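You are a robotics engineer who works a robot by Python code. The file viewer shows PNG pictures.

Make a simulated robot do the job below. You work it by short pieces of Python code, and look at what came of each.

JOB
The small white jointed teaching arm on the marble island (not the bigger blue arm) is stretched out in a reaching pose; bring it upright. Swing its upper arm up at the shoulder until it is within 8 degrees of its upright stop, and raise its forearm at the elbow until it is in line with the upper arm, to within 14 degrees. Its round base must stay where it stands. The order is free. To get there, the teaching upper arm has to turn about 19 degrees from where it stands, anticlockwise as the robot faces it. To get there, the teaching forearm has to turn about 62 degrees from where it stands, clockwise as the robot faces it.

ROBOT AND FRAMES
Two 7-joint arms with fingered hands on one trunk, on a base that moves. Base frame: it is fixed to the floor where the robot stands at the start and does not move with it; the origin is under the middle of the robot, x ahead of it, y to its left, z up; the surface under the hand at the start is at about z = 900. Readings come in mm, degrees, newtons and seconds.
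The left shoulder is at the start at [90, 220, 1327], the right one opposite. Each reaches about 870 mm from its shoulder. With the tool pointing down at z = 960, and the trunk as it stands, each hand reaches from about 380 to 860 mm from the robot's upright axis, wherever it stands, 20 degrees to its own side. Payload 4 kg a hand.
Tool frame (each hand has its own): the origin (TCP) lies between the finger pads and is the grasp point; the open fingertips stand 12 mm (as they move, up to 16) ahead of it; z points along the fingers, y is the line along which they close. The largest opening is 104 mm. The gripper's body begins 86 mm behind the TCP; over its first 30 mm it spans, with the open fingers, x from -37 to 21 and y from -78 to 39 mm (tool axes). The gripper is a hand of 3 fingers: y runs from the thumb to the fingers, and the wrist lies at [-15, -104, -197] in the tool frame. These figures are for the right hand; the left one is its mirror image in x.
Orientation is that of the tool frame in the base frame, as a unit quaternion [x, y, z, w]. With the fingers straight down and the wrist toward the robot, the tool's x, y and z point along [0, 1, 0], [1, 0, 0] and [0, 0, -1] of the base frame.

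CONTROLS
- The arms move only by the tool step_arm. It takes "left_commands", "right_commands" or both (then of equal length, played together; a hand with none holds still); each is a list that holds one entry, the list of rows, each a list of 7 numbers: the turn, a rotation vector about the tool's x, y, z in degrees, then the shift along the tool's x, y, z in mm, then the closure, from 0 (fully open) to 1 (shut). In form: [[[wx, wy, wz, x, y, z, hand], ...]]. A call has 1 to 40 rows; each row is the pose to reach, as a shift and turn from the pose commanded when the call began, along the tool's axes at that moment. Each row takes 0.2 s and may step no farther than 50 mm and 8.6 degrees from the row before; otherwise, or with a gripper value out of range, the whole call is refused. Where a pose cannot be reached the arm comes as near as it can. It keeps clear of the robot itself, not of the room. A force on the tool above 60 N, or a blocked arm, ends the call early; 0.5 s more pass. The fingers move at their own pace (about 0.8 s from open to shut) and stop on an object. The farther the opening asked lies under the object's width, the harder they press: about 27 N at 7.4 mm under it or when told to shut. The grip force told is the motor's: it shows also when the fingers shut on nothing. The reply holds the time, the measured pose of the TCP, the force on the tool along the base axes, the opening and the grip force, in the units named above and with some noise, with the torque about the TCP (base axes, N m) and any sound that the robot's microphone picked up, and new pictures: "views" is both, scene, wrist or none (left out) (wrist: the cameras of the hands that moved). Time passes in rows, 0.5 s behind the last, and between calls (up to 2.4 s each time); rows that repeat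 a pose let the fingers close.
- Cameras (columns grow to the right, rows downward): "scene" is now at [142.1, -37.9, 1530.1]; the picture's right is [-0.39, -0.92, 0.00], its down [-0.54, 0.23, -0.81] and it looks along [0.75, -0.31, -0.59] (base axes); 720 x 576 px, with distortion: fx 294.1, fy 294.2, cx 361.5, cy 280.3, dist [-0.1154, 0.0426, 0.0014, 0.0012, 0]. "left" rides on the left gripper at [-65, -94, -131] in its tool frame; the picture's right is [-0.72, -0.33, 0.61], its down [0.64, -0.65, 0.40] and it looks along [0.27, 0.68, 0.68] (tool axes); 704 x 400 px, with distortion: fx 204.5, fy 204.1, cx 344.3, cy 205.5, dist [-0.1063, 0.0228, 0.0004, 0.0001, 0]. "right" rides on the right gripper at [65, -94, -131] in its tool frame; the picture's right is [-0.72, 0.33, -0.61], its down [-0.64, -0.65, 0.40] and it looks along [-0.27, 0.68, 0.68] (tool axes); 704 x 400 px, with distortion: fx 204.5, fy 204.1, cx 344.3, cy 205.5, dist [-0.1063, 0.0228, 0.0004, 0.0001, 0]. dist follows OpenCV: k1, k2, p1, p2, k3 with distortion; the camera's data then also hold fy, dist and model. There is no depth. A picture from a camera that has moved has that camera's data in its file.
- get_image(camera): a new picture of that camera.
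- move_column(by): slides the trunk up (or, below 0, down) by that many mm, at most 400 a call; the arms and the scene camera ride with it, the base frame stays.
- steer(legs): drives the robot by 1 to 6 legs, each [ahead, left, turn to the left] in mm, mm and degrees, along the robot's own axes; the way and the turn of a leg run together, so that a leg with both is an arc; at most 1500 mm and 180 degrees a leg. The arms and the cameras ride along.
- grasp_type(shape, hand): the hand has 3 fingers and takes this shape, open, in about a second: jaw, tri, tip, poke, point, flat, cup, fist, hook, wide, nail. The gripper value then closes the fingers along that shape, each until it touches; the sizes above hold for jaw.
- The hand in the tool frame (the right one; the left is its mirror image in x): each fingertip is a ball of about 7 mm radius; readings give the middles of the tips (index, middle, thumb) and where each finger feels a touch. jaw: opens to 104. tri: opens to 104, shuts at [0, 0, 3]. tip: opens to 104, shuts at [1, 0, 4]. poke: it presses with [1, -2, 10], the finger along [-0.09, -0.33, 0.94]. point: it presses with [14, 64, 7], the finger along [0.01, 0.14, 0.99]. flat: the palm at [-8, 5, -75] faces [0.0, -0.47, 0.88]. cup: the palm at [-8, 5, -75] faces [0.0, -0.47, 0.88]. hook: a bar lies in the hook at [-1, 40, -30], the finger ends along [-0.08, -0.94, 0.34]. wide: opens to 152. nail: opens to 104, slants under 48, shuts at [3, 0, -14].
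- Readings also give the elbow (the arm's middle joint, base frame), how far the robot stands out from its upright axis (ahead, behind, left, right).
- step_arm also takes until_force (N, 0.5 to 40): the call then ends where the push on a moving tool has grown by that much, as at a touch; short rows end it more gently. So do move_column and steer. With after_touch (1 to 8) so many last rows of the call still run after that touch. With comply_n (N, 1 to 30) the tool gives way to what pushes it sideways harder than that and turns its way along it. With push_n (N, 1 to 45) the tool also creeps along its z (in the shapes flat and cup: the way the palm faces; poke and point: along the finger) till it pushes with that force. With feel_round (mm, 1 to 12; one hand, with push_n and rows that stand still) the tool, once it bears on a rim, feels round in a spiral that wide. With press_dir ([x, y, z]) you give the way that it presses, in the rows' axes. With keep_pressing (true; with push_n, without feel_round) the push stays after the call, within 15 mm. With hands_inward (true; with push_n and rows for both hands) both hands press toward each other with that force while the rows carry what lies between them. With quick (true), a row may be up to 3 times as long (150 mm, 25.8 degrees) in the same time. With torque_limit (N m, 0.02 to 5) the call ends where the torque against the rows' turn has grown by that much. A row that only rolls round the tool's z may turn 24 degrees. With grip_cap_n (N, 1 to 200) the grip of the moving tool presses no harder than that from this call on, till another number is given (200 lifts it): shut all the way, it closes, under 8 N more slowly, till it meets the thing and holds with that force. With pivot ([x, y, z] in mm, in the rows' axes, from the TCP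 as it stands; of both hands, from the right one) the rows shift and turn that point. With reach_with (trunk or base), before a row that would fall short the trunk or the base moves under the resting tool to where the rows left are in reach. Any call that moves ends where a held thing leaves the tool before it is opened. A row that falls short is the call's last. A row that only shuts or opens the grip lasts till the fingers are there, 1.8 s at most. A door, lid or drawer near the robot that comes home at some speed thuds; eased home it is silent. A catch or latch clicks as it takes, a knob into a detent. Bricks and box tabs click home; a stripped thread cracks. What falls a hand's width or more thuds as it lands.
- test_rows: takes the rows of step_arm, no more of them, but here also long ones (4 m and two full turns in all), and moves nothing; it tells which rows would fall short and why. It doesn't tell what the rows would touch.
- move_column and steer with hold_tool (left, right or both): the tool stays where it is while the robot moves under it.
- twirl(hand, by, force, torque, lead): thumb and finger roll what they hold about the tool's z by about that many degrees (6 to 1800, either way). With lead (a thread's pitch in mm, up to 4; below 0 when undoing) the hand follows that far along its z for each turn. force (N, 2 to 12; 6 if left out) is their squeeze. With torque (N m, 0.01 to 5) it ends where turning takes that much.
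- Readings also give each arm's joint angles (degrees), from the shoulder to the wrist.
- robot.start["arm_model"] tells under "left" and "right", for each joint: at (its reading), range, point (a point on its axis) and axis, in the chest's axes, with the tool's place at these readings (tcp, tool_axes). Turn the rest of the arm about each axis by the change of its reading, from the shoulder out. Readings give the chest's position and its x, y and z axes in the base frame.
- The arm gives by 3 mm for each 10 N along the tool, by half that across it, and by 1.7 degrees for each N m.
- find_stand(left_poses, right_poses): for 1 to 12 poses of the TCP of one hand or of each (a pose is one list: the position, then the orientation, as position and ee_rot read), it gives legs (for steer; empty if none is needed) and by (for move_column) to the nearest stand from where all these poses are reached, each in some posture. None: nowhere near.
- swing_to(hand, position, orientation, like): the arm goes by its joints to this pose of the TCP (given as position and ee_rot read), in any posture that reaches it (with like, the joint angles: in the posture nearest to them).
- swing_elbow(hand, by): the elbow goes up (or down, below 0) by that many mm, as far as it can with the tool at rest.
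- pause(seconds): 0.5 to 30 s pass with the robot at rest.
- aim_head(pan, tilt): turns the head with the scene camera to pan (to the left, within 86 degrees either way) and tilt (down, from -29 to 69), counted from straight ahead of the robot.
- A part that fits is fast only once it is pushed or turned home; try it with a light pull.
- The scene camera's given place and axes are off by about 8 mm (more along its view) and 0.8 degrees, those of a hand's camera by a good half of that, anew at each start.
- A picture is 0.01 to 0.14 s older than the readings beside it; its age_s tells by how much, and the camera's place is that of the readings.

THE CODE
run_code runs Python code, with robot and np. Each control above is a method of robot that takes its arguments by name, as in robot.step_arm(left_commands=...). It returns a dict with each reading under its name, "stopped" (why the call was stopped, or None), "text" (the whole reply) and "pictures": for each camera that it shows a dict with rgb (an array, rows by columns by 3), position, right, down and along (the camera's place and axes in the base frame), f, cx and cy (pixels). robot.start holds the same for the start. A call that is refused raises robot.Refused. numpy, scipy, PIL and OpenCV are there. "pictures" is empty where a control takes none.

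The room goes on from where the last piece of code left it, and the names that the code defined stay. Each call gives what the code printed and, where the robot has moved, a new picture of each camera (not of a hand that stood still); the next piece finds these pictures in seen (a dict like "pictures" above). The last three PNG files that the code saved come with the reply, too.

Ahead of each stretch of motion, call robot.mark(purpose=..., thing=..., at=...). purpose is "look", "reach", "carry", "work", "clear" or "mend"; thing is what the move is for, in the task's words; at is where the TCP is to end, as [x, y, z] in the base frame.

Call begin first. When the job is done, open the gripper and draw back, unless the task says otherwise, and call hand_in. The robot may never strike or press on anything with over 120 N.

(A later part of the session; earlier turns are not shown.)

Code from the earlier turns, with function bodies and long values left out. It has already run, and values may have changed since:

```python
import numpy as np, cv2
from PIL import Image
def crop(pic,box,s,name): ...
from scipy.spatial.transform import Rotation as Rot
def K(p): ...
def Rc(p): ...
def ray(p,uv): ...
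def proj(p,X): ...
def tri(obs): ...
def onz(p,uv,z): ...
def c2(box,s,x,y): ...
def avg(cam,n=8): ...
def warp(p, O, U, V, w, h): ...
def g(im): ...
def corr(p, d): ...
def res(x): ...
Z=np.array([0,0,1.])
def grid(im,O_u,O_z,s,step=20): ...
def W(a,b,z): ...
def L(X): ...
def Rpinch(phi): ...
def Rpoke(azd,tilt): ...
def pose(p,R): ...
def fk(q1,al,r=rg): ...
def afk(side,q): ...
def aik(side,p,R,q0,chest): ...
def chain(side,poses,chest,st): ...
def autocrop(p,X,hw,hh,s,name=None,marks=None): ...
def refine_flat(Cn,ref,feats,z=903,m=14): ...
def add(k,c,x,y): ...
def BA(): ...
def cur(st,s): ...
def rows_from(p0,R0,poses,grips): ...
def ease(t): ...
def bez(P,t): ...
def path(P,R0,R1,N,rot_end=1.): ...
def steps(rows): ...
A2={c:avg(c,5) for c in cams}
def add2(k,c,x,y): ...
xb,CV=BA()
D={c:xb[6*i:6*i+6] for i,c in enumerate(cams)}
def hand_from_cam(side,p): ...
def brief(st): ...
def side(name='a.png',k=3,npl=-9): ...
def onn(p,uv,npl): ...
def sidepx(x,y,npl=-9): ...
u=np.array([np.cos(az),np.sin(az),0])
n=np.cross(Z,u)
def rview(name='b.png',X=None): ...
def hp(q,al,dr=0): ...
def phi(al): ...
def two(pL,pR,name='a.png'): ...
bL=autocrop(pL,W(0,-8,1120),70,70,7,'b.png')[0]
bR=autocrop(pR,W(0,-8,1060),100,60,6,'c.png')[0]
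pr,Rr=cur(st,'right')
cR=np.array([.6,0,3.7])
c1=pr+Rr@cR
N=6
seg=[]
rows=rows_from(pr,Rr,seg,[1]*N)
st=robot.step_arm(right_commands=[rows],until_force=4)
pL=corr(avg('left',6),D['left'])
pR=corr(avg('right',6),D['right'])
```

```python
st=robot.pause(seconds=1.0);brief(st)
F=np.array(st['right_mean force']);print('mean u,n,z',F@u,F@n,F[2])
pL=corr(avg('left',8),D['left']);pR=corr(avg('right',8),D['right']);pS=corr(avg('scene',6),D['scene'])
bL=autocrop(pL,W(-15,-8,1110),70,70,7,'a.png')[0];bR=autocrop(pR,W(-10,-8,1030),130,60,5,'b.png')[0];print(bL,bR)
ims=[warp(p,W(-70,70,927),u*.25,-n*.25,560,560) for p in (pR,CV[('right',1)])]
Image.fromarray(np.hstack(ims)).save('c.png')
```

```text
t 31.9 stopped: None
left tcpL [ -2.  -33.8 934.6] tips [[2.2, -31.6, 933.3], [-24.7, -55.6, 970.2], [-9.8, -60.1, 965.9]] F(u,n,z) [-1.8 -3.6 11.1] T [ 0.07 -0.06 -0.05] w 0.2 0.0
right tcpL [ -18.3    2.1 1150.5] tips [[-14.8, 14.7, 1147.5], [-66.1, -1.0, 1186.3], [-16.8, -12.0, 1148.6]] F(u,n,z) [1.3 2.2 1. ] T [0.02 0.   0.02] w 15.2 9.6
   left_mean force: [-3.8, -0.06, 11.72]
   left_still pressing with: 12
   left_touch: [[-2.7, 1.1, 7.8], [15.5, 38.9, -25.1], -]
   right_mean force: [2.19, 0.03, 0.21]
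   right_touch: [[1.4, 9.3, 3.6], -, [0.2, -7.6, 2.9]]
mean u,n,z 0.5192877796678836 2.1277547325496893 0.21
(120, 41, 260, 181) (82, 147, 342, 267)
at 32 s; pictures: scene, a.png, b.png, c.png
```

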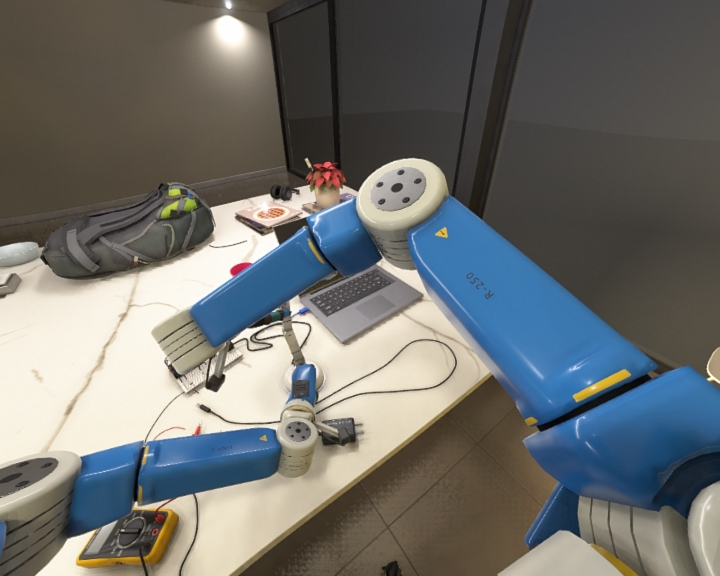

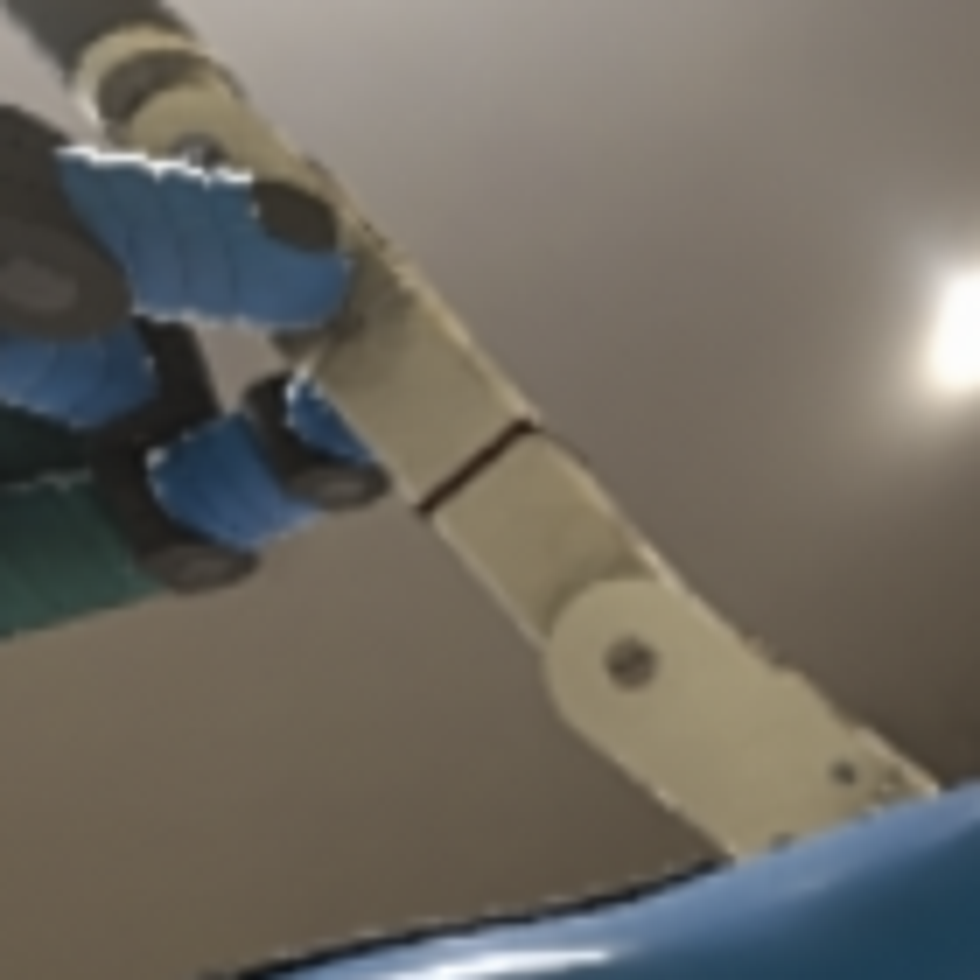

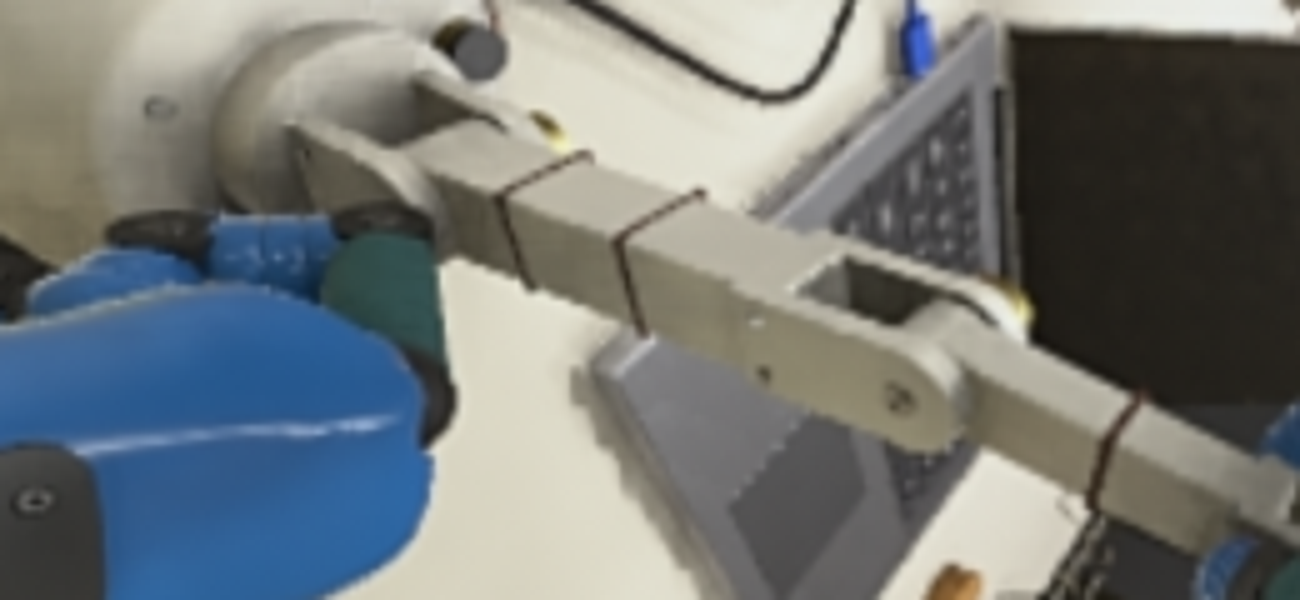

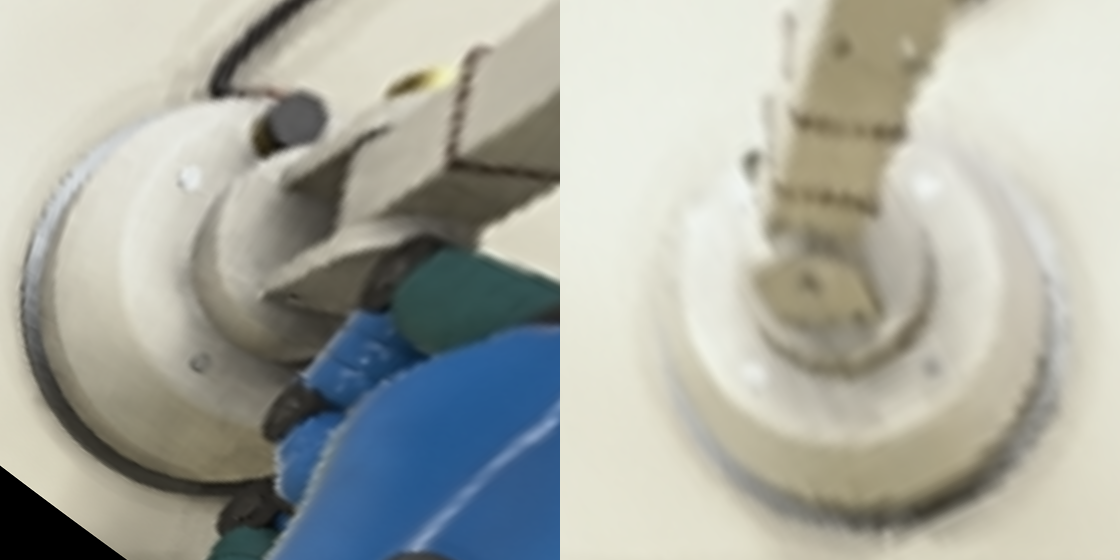

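```python
print(st['right_joint angles'])
pr,Rr=cur(st,'right');cR=np.array([.8,0,3.3]);c1=pr+Rr@cR;print(L(c1))
N=7;seg=[]
for t in np.arange(1,N+1)/N:
    R=Rot.from_rotvec(-n*np.radians(5*t)).as_matrix()@Rr
    c=c1-13*t*u+n*2.2*min(1,2*t)-Z*.7*t*t;seg.append((c-R@cR,R))
rows=rows_from(pr,Rr,seg,[1]*N)
rows+= [rows[-1]]*2
robot.mark(purpose="work",thing="teaching arm: upper arm onto its upright stop, elbow straight",at=list(map(float,seg[-1][0])))
st=robot.step_arm(right_commands=[rows],until_force=4)
brief(st)
def two(pL,pR,name='a.png'):
    ims=[]
    for p,npl in [(pL,-8),(pR,-8)]:
        im=grid(warp(p,W(-80,npl,1220),u/3.5,-Z/3.5,490,1120),-80,1220,3.5,20);cv2.line(im,(280,25),(280,1120),(255,0,0));ims.append(im)
    Image.fromarray(np.hstack(ims)).save(name)
pL=corr(avg('left',6),D['left']);pR=corr(avg('right',6),D['right']);two(pL,pR,'b.png');print(st['right_joint angles'])
```

```text
[104.5, 23.2, -102.7, 93.3, -130.6, 101.3, -124.6]
[ -15.73167371    2.08171299 1148.23229761]
t 34.1 stopped: None
left tcpL [ -2.4 -33.1 934.5] tips [[1.9, -30.9, 933.2], [-24.9, -54.9, 970.1], [-10.1, -59.4, 965.9]] F(u,n,z) [-1.7 -2.9 11.3] T [ 0.01 -0.03 -0.01] w 0.2 0.0
right tcpL [ -32.8    6.1 1149.6] tips [[-29.3, 18.6, 1146.8], [-83.6, 3.3, 1181.1], [-31.2, -8.0, 1147.9]] F(u,n,z) [ 0.3  1.8 -2.4] T [-0.02  0.01  0.06] w 15.1 10.0
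   left_mean force: [-3.25, 0.47, 11.75]
   left_still pressing with: 12
   left_touch: [[-1.8, 0.9, 6.7], -, -]
   right_mean force: [1.79, -0.62, -2.45]
   right_touch: [[0.7, 8.8, 4.0], -, [-0.4, -8.4, 3.0]]
[107.0, 17.6, -106.8, 89.3, -128.4, 101.8, -124.9]
at 34 s; pictures: scene, right, b.png
```

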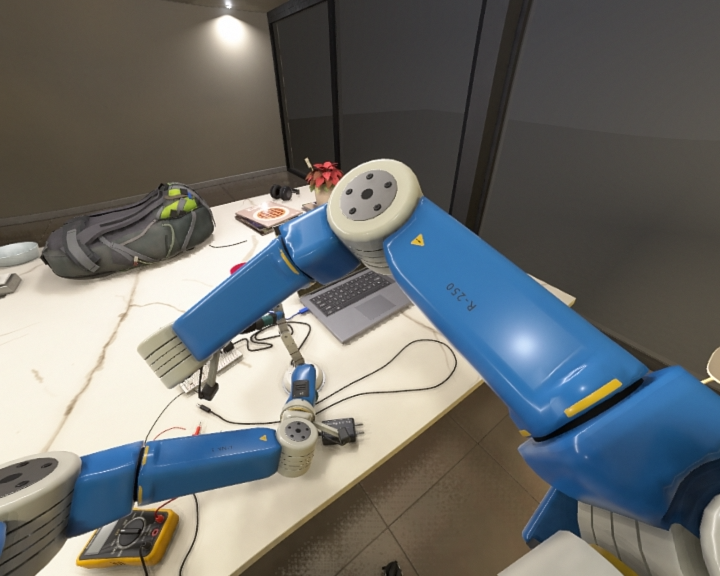

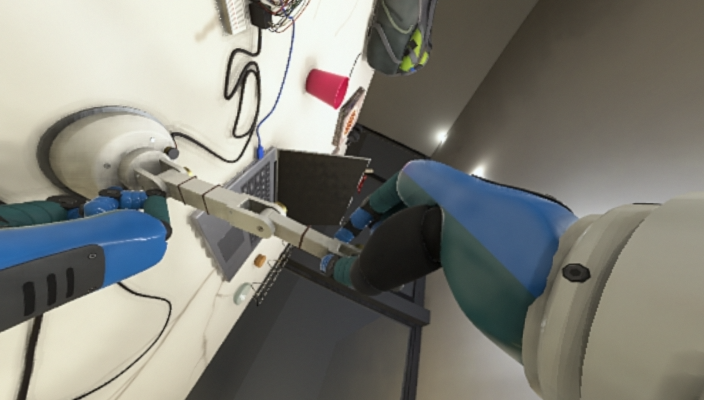

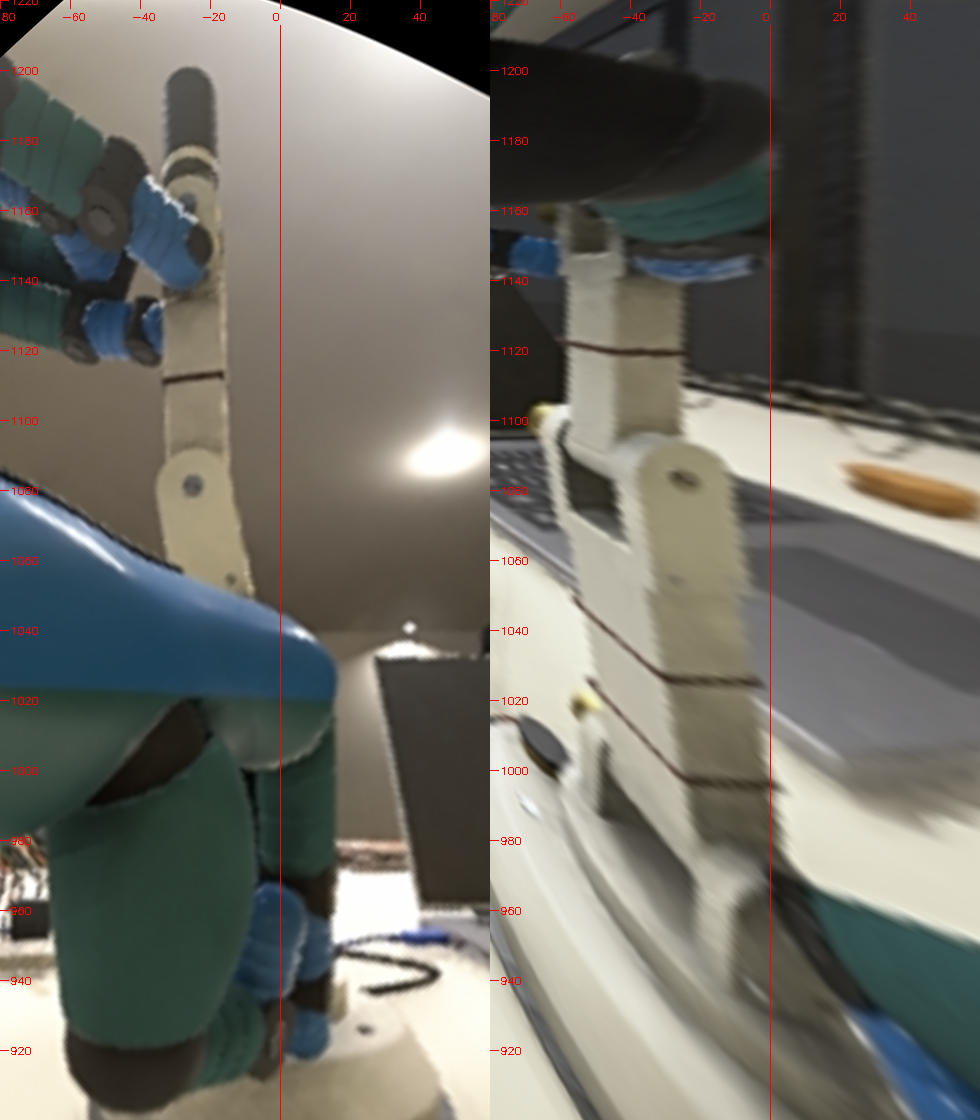

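```python
def tw(p,x,y,right=False,npl=-8): return proj(p,W(-80+(x-(490 if right else 0))/3.5,npl,1220-y/3.5))[0]
Xe,r=tri([(pL,tw(pL,193,485)),(pR,tw(pR,684,478,True))]);print('elbow screw',L(Xe).round(1),r)
print('pot',L(onz(pR,tw(pR,540,415,True),Xe[2]+2)).round(1))
for nm,a,b in [('tieL',(163,381),(616,351)),('tieR',(222,375),(683,353))]:
    X,r=tri([(pL,tw(pL,*a)),(pR,tw(pR,*b,True))]);print(nm,L(X).round(1),r)
autocrop(pR,W(-5,0,965),55,45,10,'a.png')
im=warp(pR,W(-70,70,937),u*.2,-n*.2,700,700);cv2.line(im,(350,0),(350,700),(255,0,0));cv2.line(im,(0,350),(700,350),(255,0,0));Image.fromarray(im).save('b.png')
crop(A2['right'],(0,0,300,80),4,'c.png');
```

```text
elbow screw [ -24.4   -7.4 1082.5] [array([-0.2, -1. ]), array([-0.5, -0.9])]
pot [ -20.    24.9 1084.5]
tieL [-3.340e+01 -9.000e-01  1.117e+03] [array([-0.5, -1.3]), array([-0.6, -1.2])]
tieR [ -16.1   -2.8 1117.1] [array([-0.3, -0.9]), array([-0.4, -0.8])]
at 34 s; pictures: a.png, b.png, c.png
```

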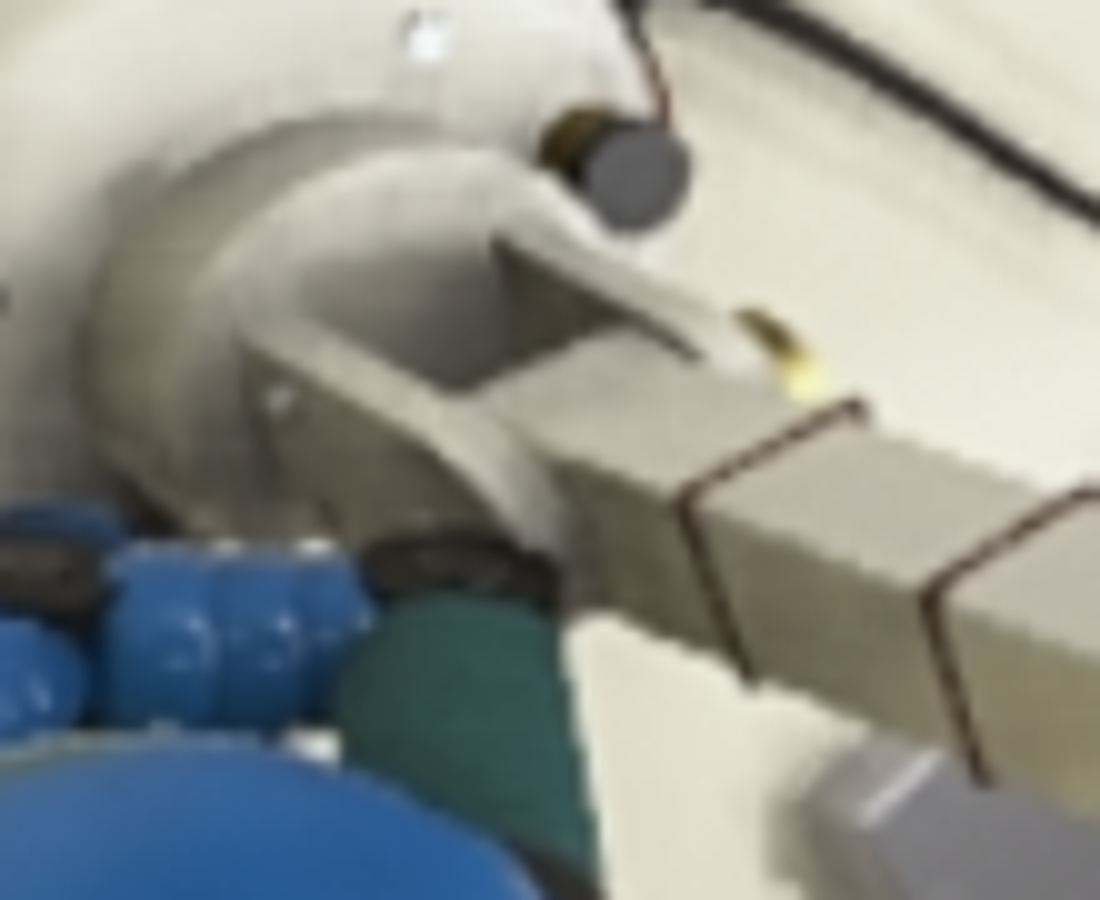

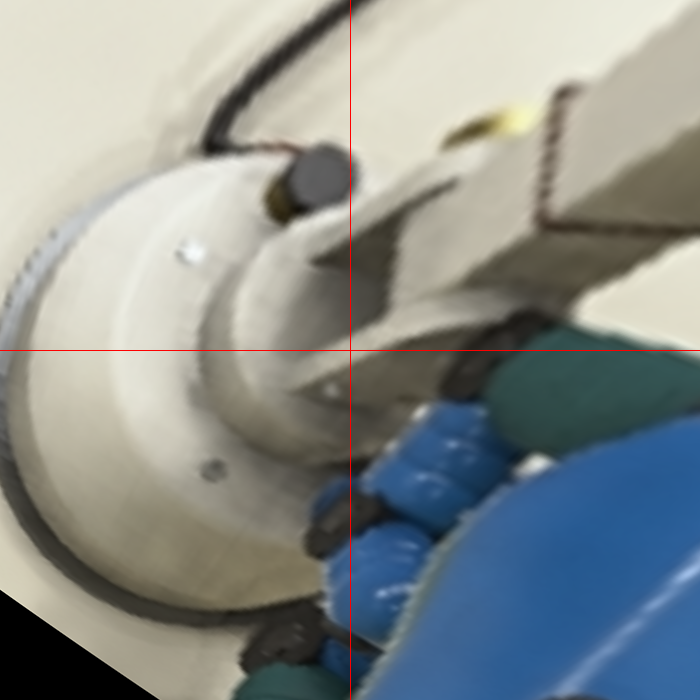

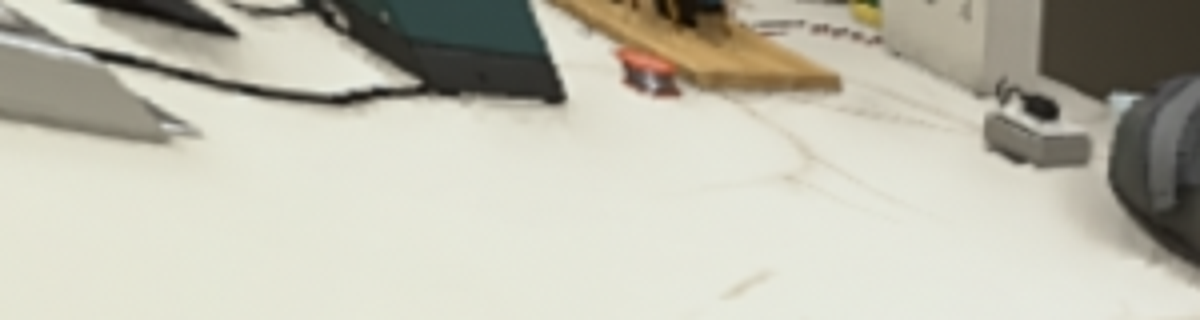

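```python
def swing(dth,drad=0.,dn=0.,drot=None,N=7,yaw=-7,uf=3.5,hold=2,purpose="work",thing="",cap=None):
    global st
    pr,Rr=cur(st,'right');c1=pr+Rr@cR
    ya=np.radians(yaw);u2=u*np.cos(ya)+n*np.sin(ya);n2=np.cross(Z,u2)
    Sh=W(-.5,2,961.5);v=c1-Sh;a,b,zz=v@u2,v@n2,v[2];r0=np.hypot(a,zz);t0=np.arctan2(a,zz)
    if drot is None: drot=dth
    seg=[]
    for t in np.arange(1,N+1)/N:
        R=Rot.from_rotvec(n2*np.radians(drot*t)).as_matrix()@Rr;th=t0+np.radians(dth)*t;r_=r0+drad*min(1,2*t)
        c=Sh+u2*r_*np.sin(th)+Z*r_*np.cos(th)+n2*(b+dn*min(1,2*t));seg.append((c-R@cR,R))
    rows=rows_from(pr,Rr,seg,[1]*N);rows+=[rows[-1]]*hold
    robot.mark(purpose=purpose,thing=thing,at=list(map(float,seg[-1][0])))
    kw={} if cap is None else {'grip_cap_n':cap}
    st=robot.step_arm(right_commands=[rows],until_force=uf,**kw);brief(st)
    if 'right_mean force' in st:
        F=np.array(st['right_mean force']);pr,Rr=cur(st,'right');v=pr+Rr@cR-Sh;er=(v-n2*(v@n2));rr=np.linalg.norm(er);er/=rr;et=np.cross(n2,er)
        print('radius',rr.round(1),'angle',np.degrees(np.arctan2(v@u2,v[2])).round(1),'off',(v@n2).round(1),'F tang(cw+)',(F@et).round(2),'rad',(F@er).round(2),'side',(F@n2).round(2))
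def look(name='b.png'):
    global pL,pR
    pL=corr(avg('left',6),D['left']);pR=corr(avg('right',6),D['right']);two(pL,pR,name)
cR=np.array([.2,0,3.5])
swing(-4.3,drad=.3,dn=.5,thing="teaching arm: upper arm onto its upright stop, elbow straight");look()
```

```text
t 36.2 stopped: None
left tcpL [ -1.9 -34.5 934.5] tips [[2.4, -32.3, 933.2], [-24.4, -56.3, 970.1], [-9.6, -60.8, 965.9]] F(u,n,z) [-1.3 -1.  11.9] T [ 0.04 -0.03 -0.01] w 0.2 0.1
right tcpL [ -46.8    8.5 1146.5] tips [[-43.1, 21.0, 1143.9], [-99.7, 5.6, 1174.3], [-45.0, -5.6, 1144.9]] F(u,n,z) [ 1.3  1.2 -2.4] T [-0.06 -0.02  0.05] w 14.9 10.2
   left_mean force: [-1.79, 0.9, 11.28]
   left_still pressing with: 12
   left_touch: [[-2.6, 0.8, 7.1], -, -]
   right_mean force: [1.08, -0.24, -2.06]
   right_touch: [[0.8, 8.6, 3.8], -, [1.4, -8.2, 2.7]]
radius 188.7 angle -13.3 off 1.2 F tang(cw+) -0.11 rad -2.09 side 1.04
at 36 s; pictures: scene, right, b.png
```

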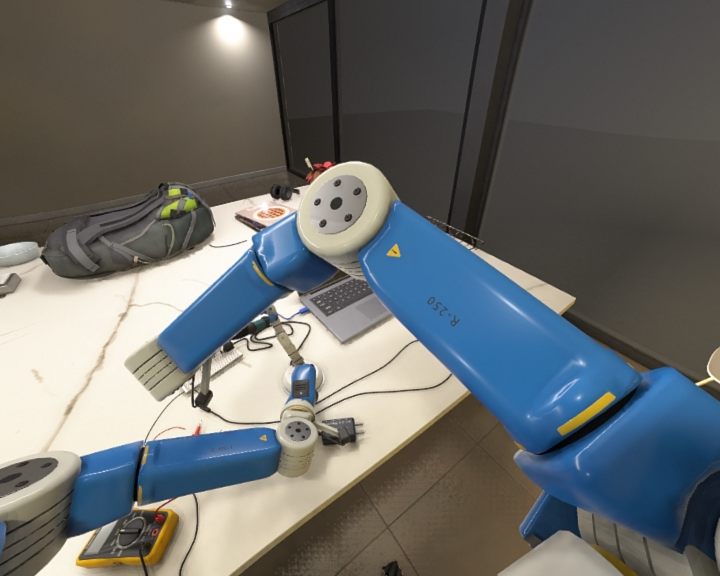

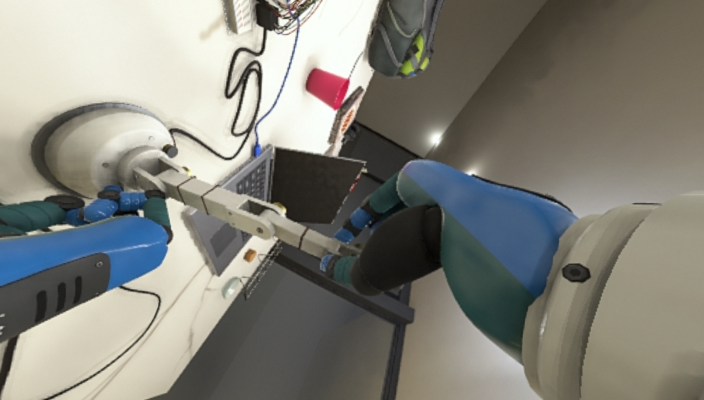

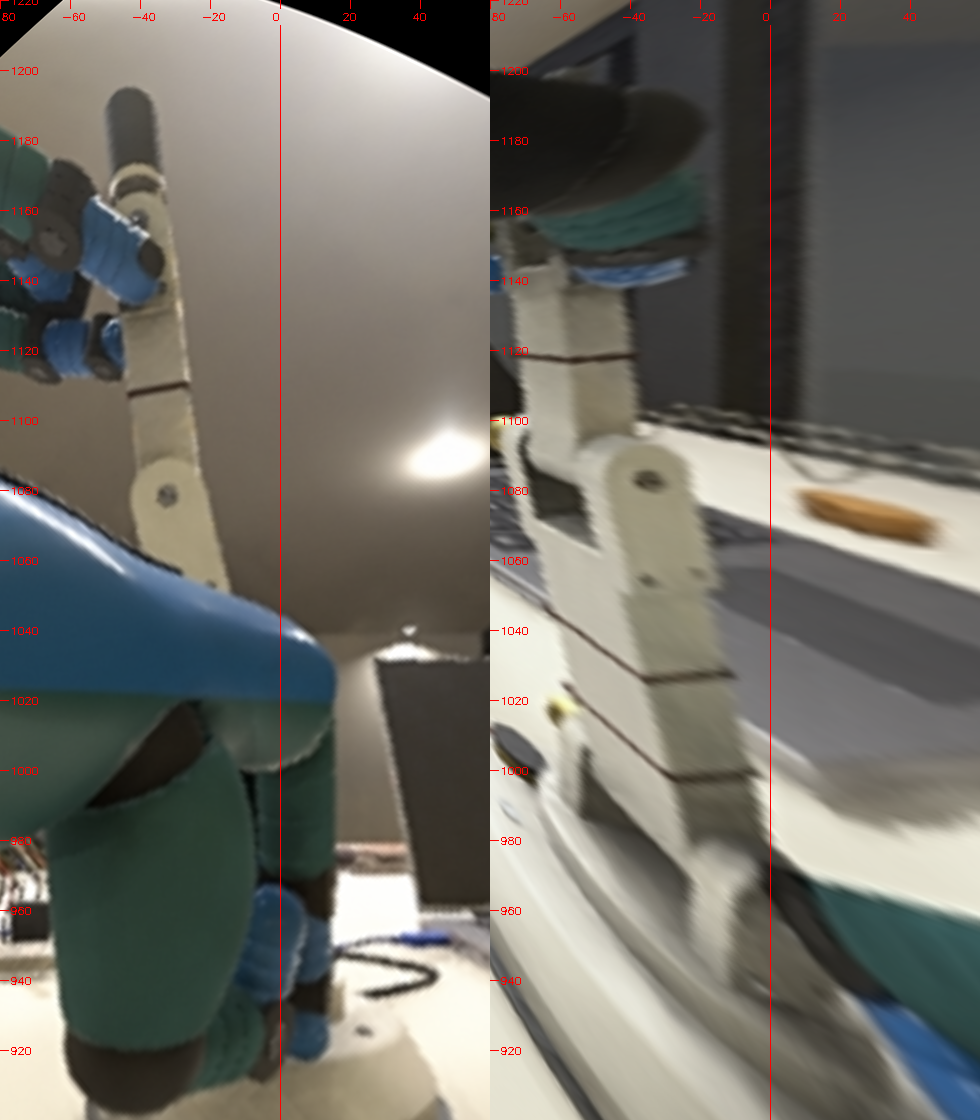

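```python
swing(16.2,drad=.4,dn=.5,drot=11,N=11,uf=5,purpose="mend",thing="teaching arm: upper arm back to upright, forearm in line",cap=20);look()
def angles():
    ims=[]
    for p,npl in [(pL,-9),(pR,-9)]:
        im=grid(warp(p,W(-40,npl,1220),u/4,-Z/4,400,1160),-40,1220,4,20);cv2.line(im,(160,25),(160,1160),(255,0,0));ims.append(im)
    Image.fromarray(np.hstack(ims)).save('a.png')
angles()
```

```text
t 37.2 stopped: stopped in row 3 (right hand): the force on the tool changed by as much as was asked; the commanded pose now lies on the row's line, as far along as the tool got
left tcpL [ -1.9 -34.2 934.5] tips [[2.3, -32.0, 933.2], [-25.6, -56.4, 971.7], [-9.6, -60.5, 965.9]] F(u,n,z) [-1.  -0.9 10.4] T [ 0.04 -0.05 -0.03] w 0.2 0.0
right tcpL [ -41.8    7.4 1148.8] tips [[-39.4, 18.2, 1144.1], [-92.6, 4.7, 1176.9], [-39.2, -6.6, 1147.0]] F(u,n,z) [ 0.9  1.2 -4. ] T [ 0.02 -0.01  0.04] w 11.4 20.2
   left_still pressing with: 12
   left_touch: [[-2.0, 1.1, 7.3], -, -]
   right_touch: [[2.9, 7.9, 3.7], -, [0.9, -9.3, 2.7]]
at 37 s; pictures: scene, right, b.png, a.png
```

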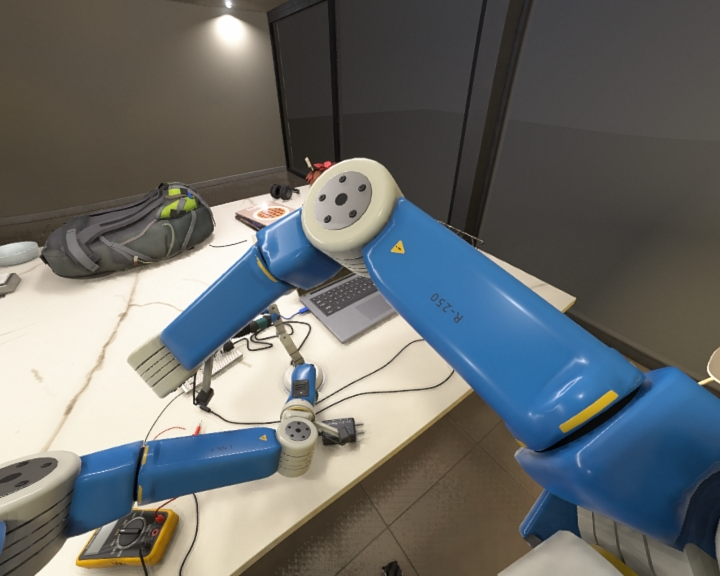

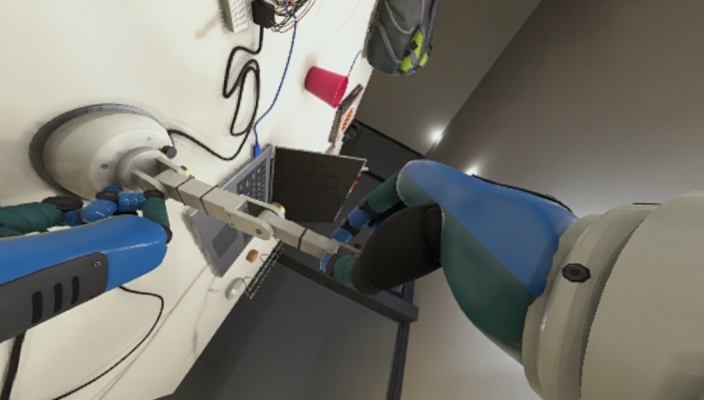

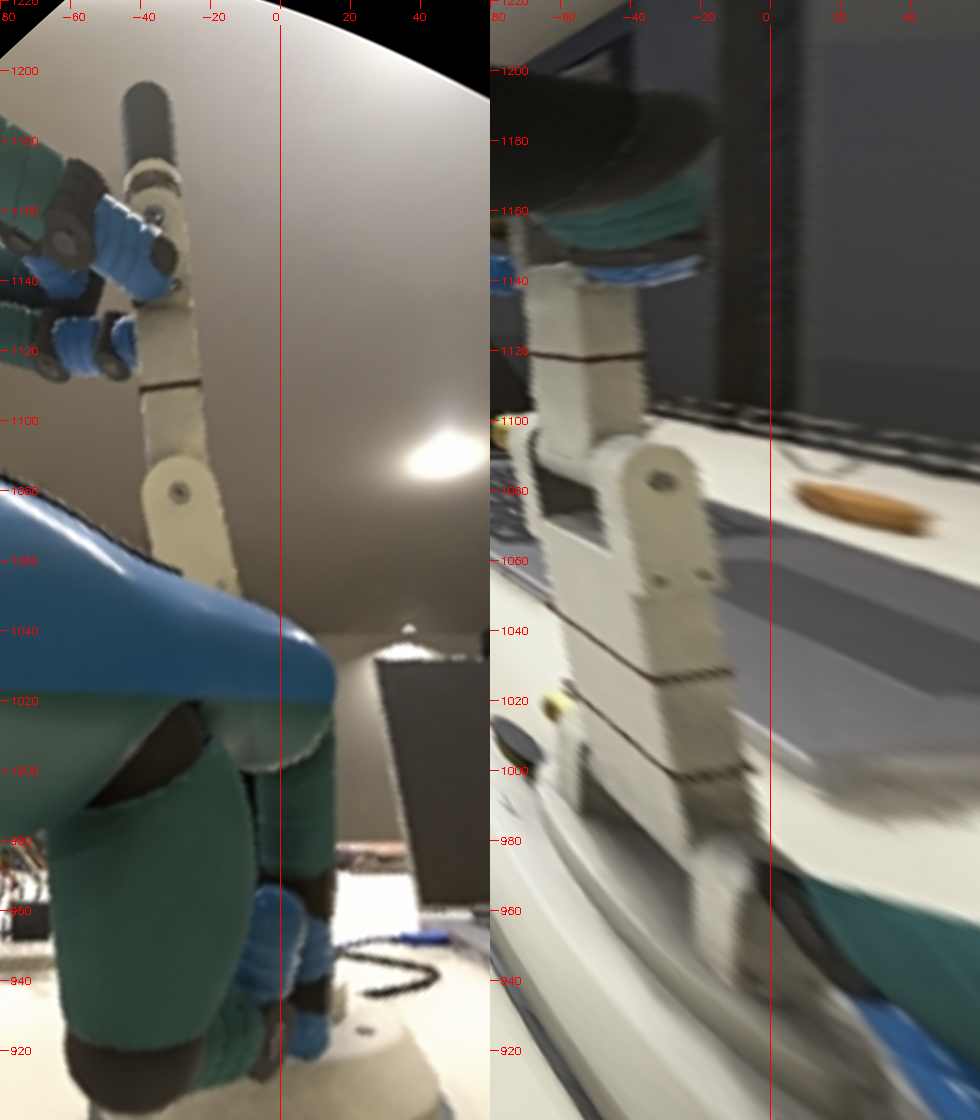

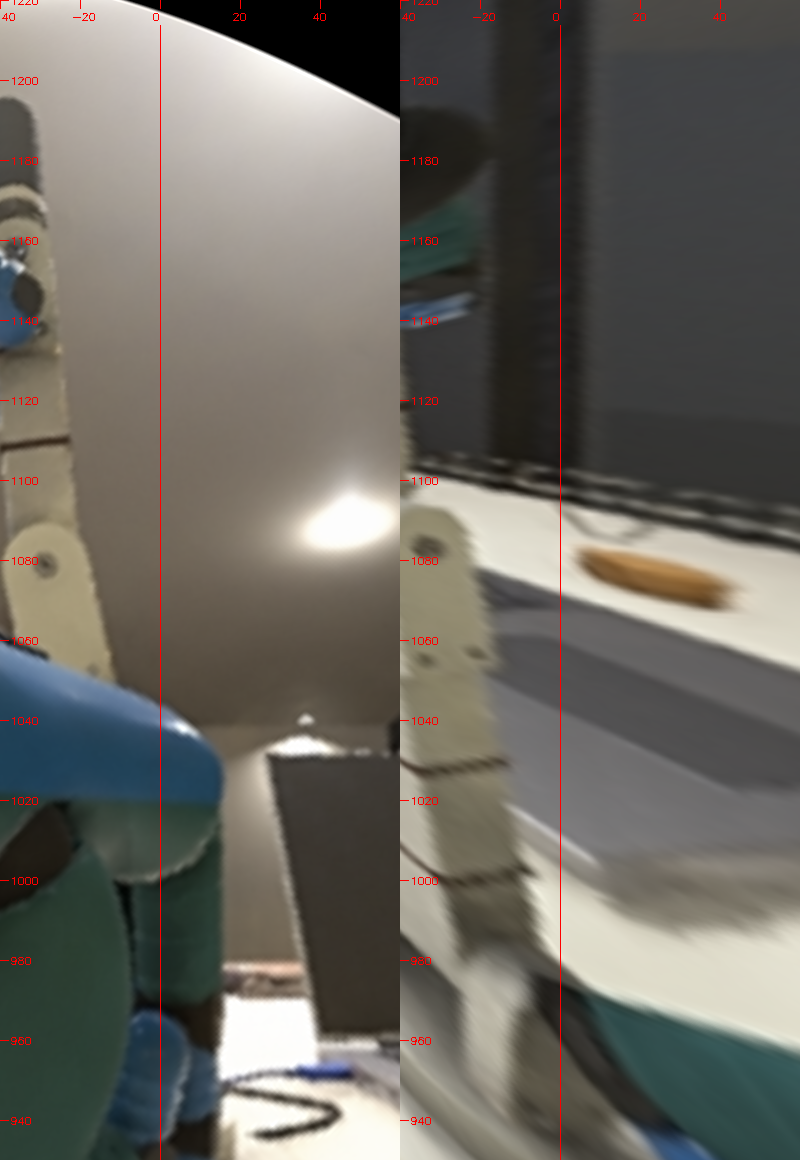

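```python
cR=np.array([1.5,-.5,3.3])
swing(14.7,drad=-.6,dn=.5,drot=8,N=10,uf=7,purpose="mend",thing="teaching arm: upper arm back to upright, forearm in line");look();angles()
```

```text
t 39.7 stopped: stopped in row 10 (right hand): the force on the tool changed by as much as was asked; the commanded pose now lies on the row's line, as far along as the tool got
left tcpL [ -1.7 -34.2 934.5] tips [[2.5, -32.0, 933.2], [-25.4, -56.6, 971.6], [-9.4, -60.6, 965.8]] F(u,n,z) [ 0.4 -0.6 12.4] T [ 0.06 -0.06  0.01] w 0.2 0.1
right tcpL [  -6.6    3.3 1151.9] tips [[-4.7, 15.4, 1146.5], [-53.4, -0.4, 1186.2], [-4.4, -9.1, 1147.8]] F(u,n,z) [-0.2  2.8  3.6] T [0.04 0.02 0.02] w 11.5 20.5
   left_still pressing with: 12
   left_touch: [[-2.0, 0.9, 7.1], -, -]
   right_touch: [[4.0, 7.9, 4.1], -, [2.6, -7.7, 2.7]]
at 40 s; pictures: scene, right, b.png, a.png
```

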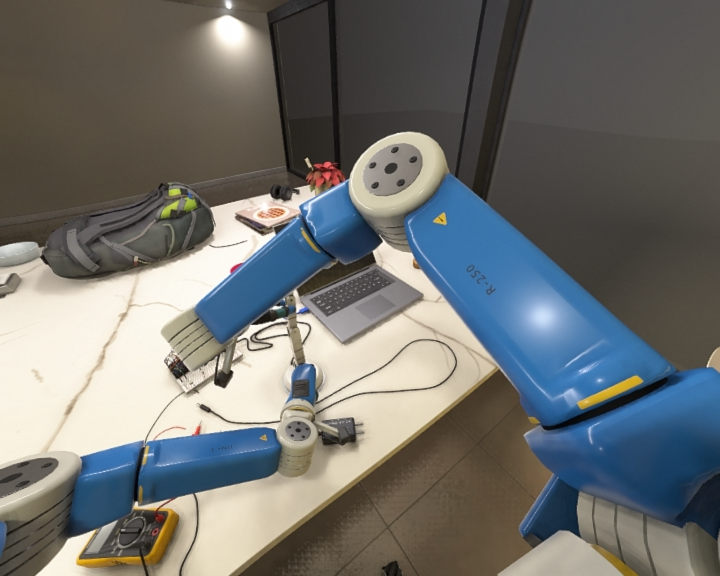

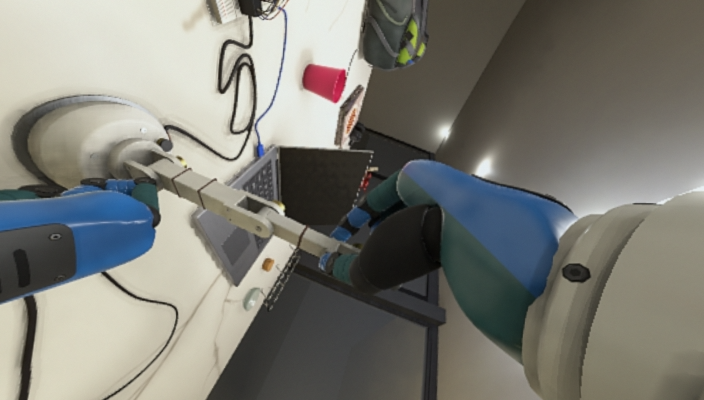

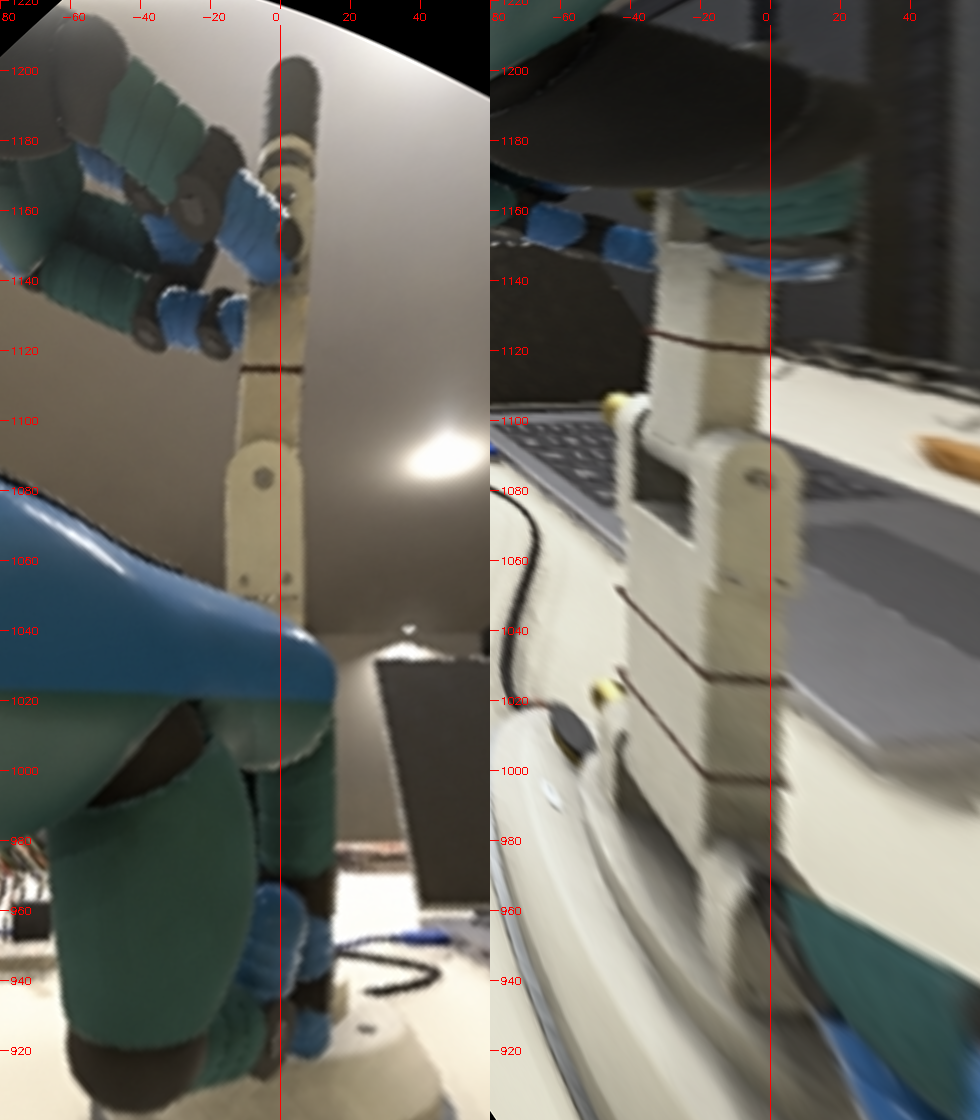

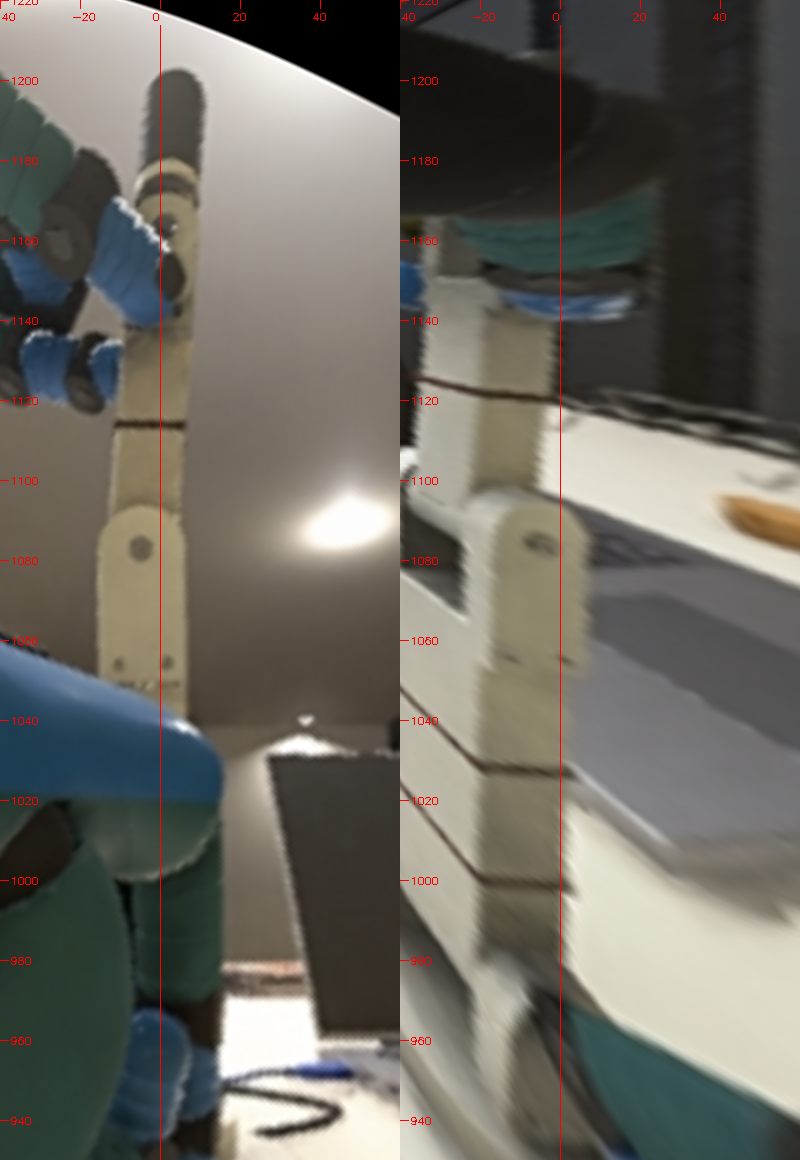

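```python
cR=np.array([3.3,0,3.4])
swing(3.5,drad=.4,dn=1.6,drot=2.5,N=4,uf=9,purpose="work",thing="teaching arm: upper arm upright, forearm in line");look();angles()
```

```text
t 41.1 stopped: None
left tcpL [ -1.4 -34.2 934.4] tips [[2.8, -32.0, 933.1], [-25.1, -56.6, 971.5], [-9.0, -60.6, 965.7]] F(u,n,z) [ 0.  -0.6 12.6] T [ 0.03 -0.03  0.  ] w 0.2 0.1
right tcpL [   5.2    4.2 1152. ] tips [[6.9, 16.2, 1146.5], [-39.7, 0.9, 1188.8], [5.0, -7.7, 1147.5]] F(u,n,z) [0.5 0.6 3.2] T [-0.04 -0.01  0.  ] w 12.9 20.1
   left_mean force: [-0.49, 0.38, 12.56]
   left_still pressing with: 12
   left_touch: [[-1.9, 1.8, 7.0], -, -]
   right_mean force: [0.8, 0.34, 2.63]
   right_touch: [[3.8, 8.7, 3.8], -, [2.9, -8.2, 4.2]]
radius 186.1 angle 2.0 off 3.0 F tang(cw+) -0.33 rad 2.62 side 0.84
at 41 s; pictures: scene, right, b.png, a.png
```

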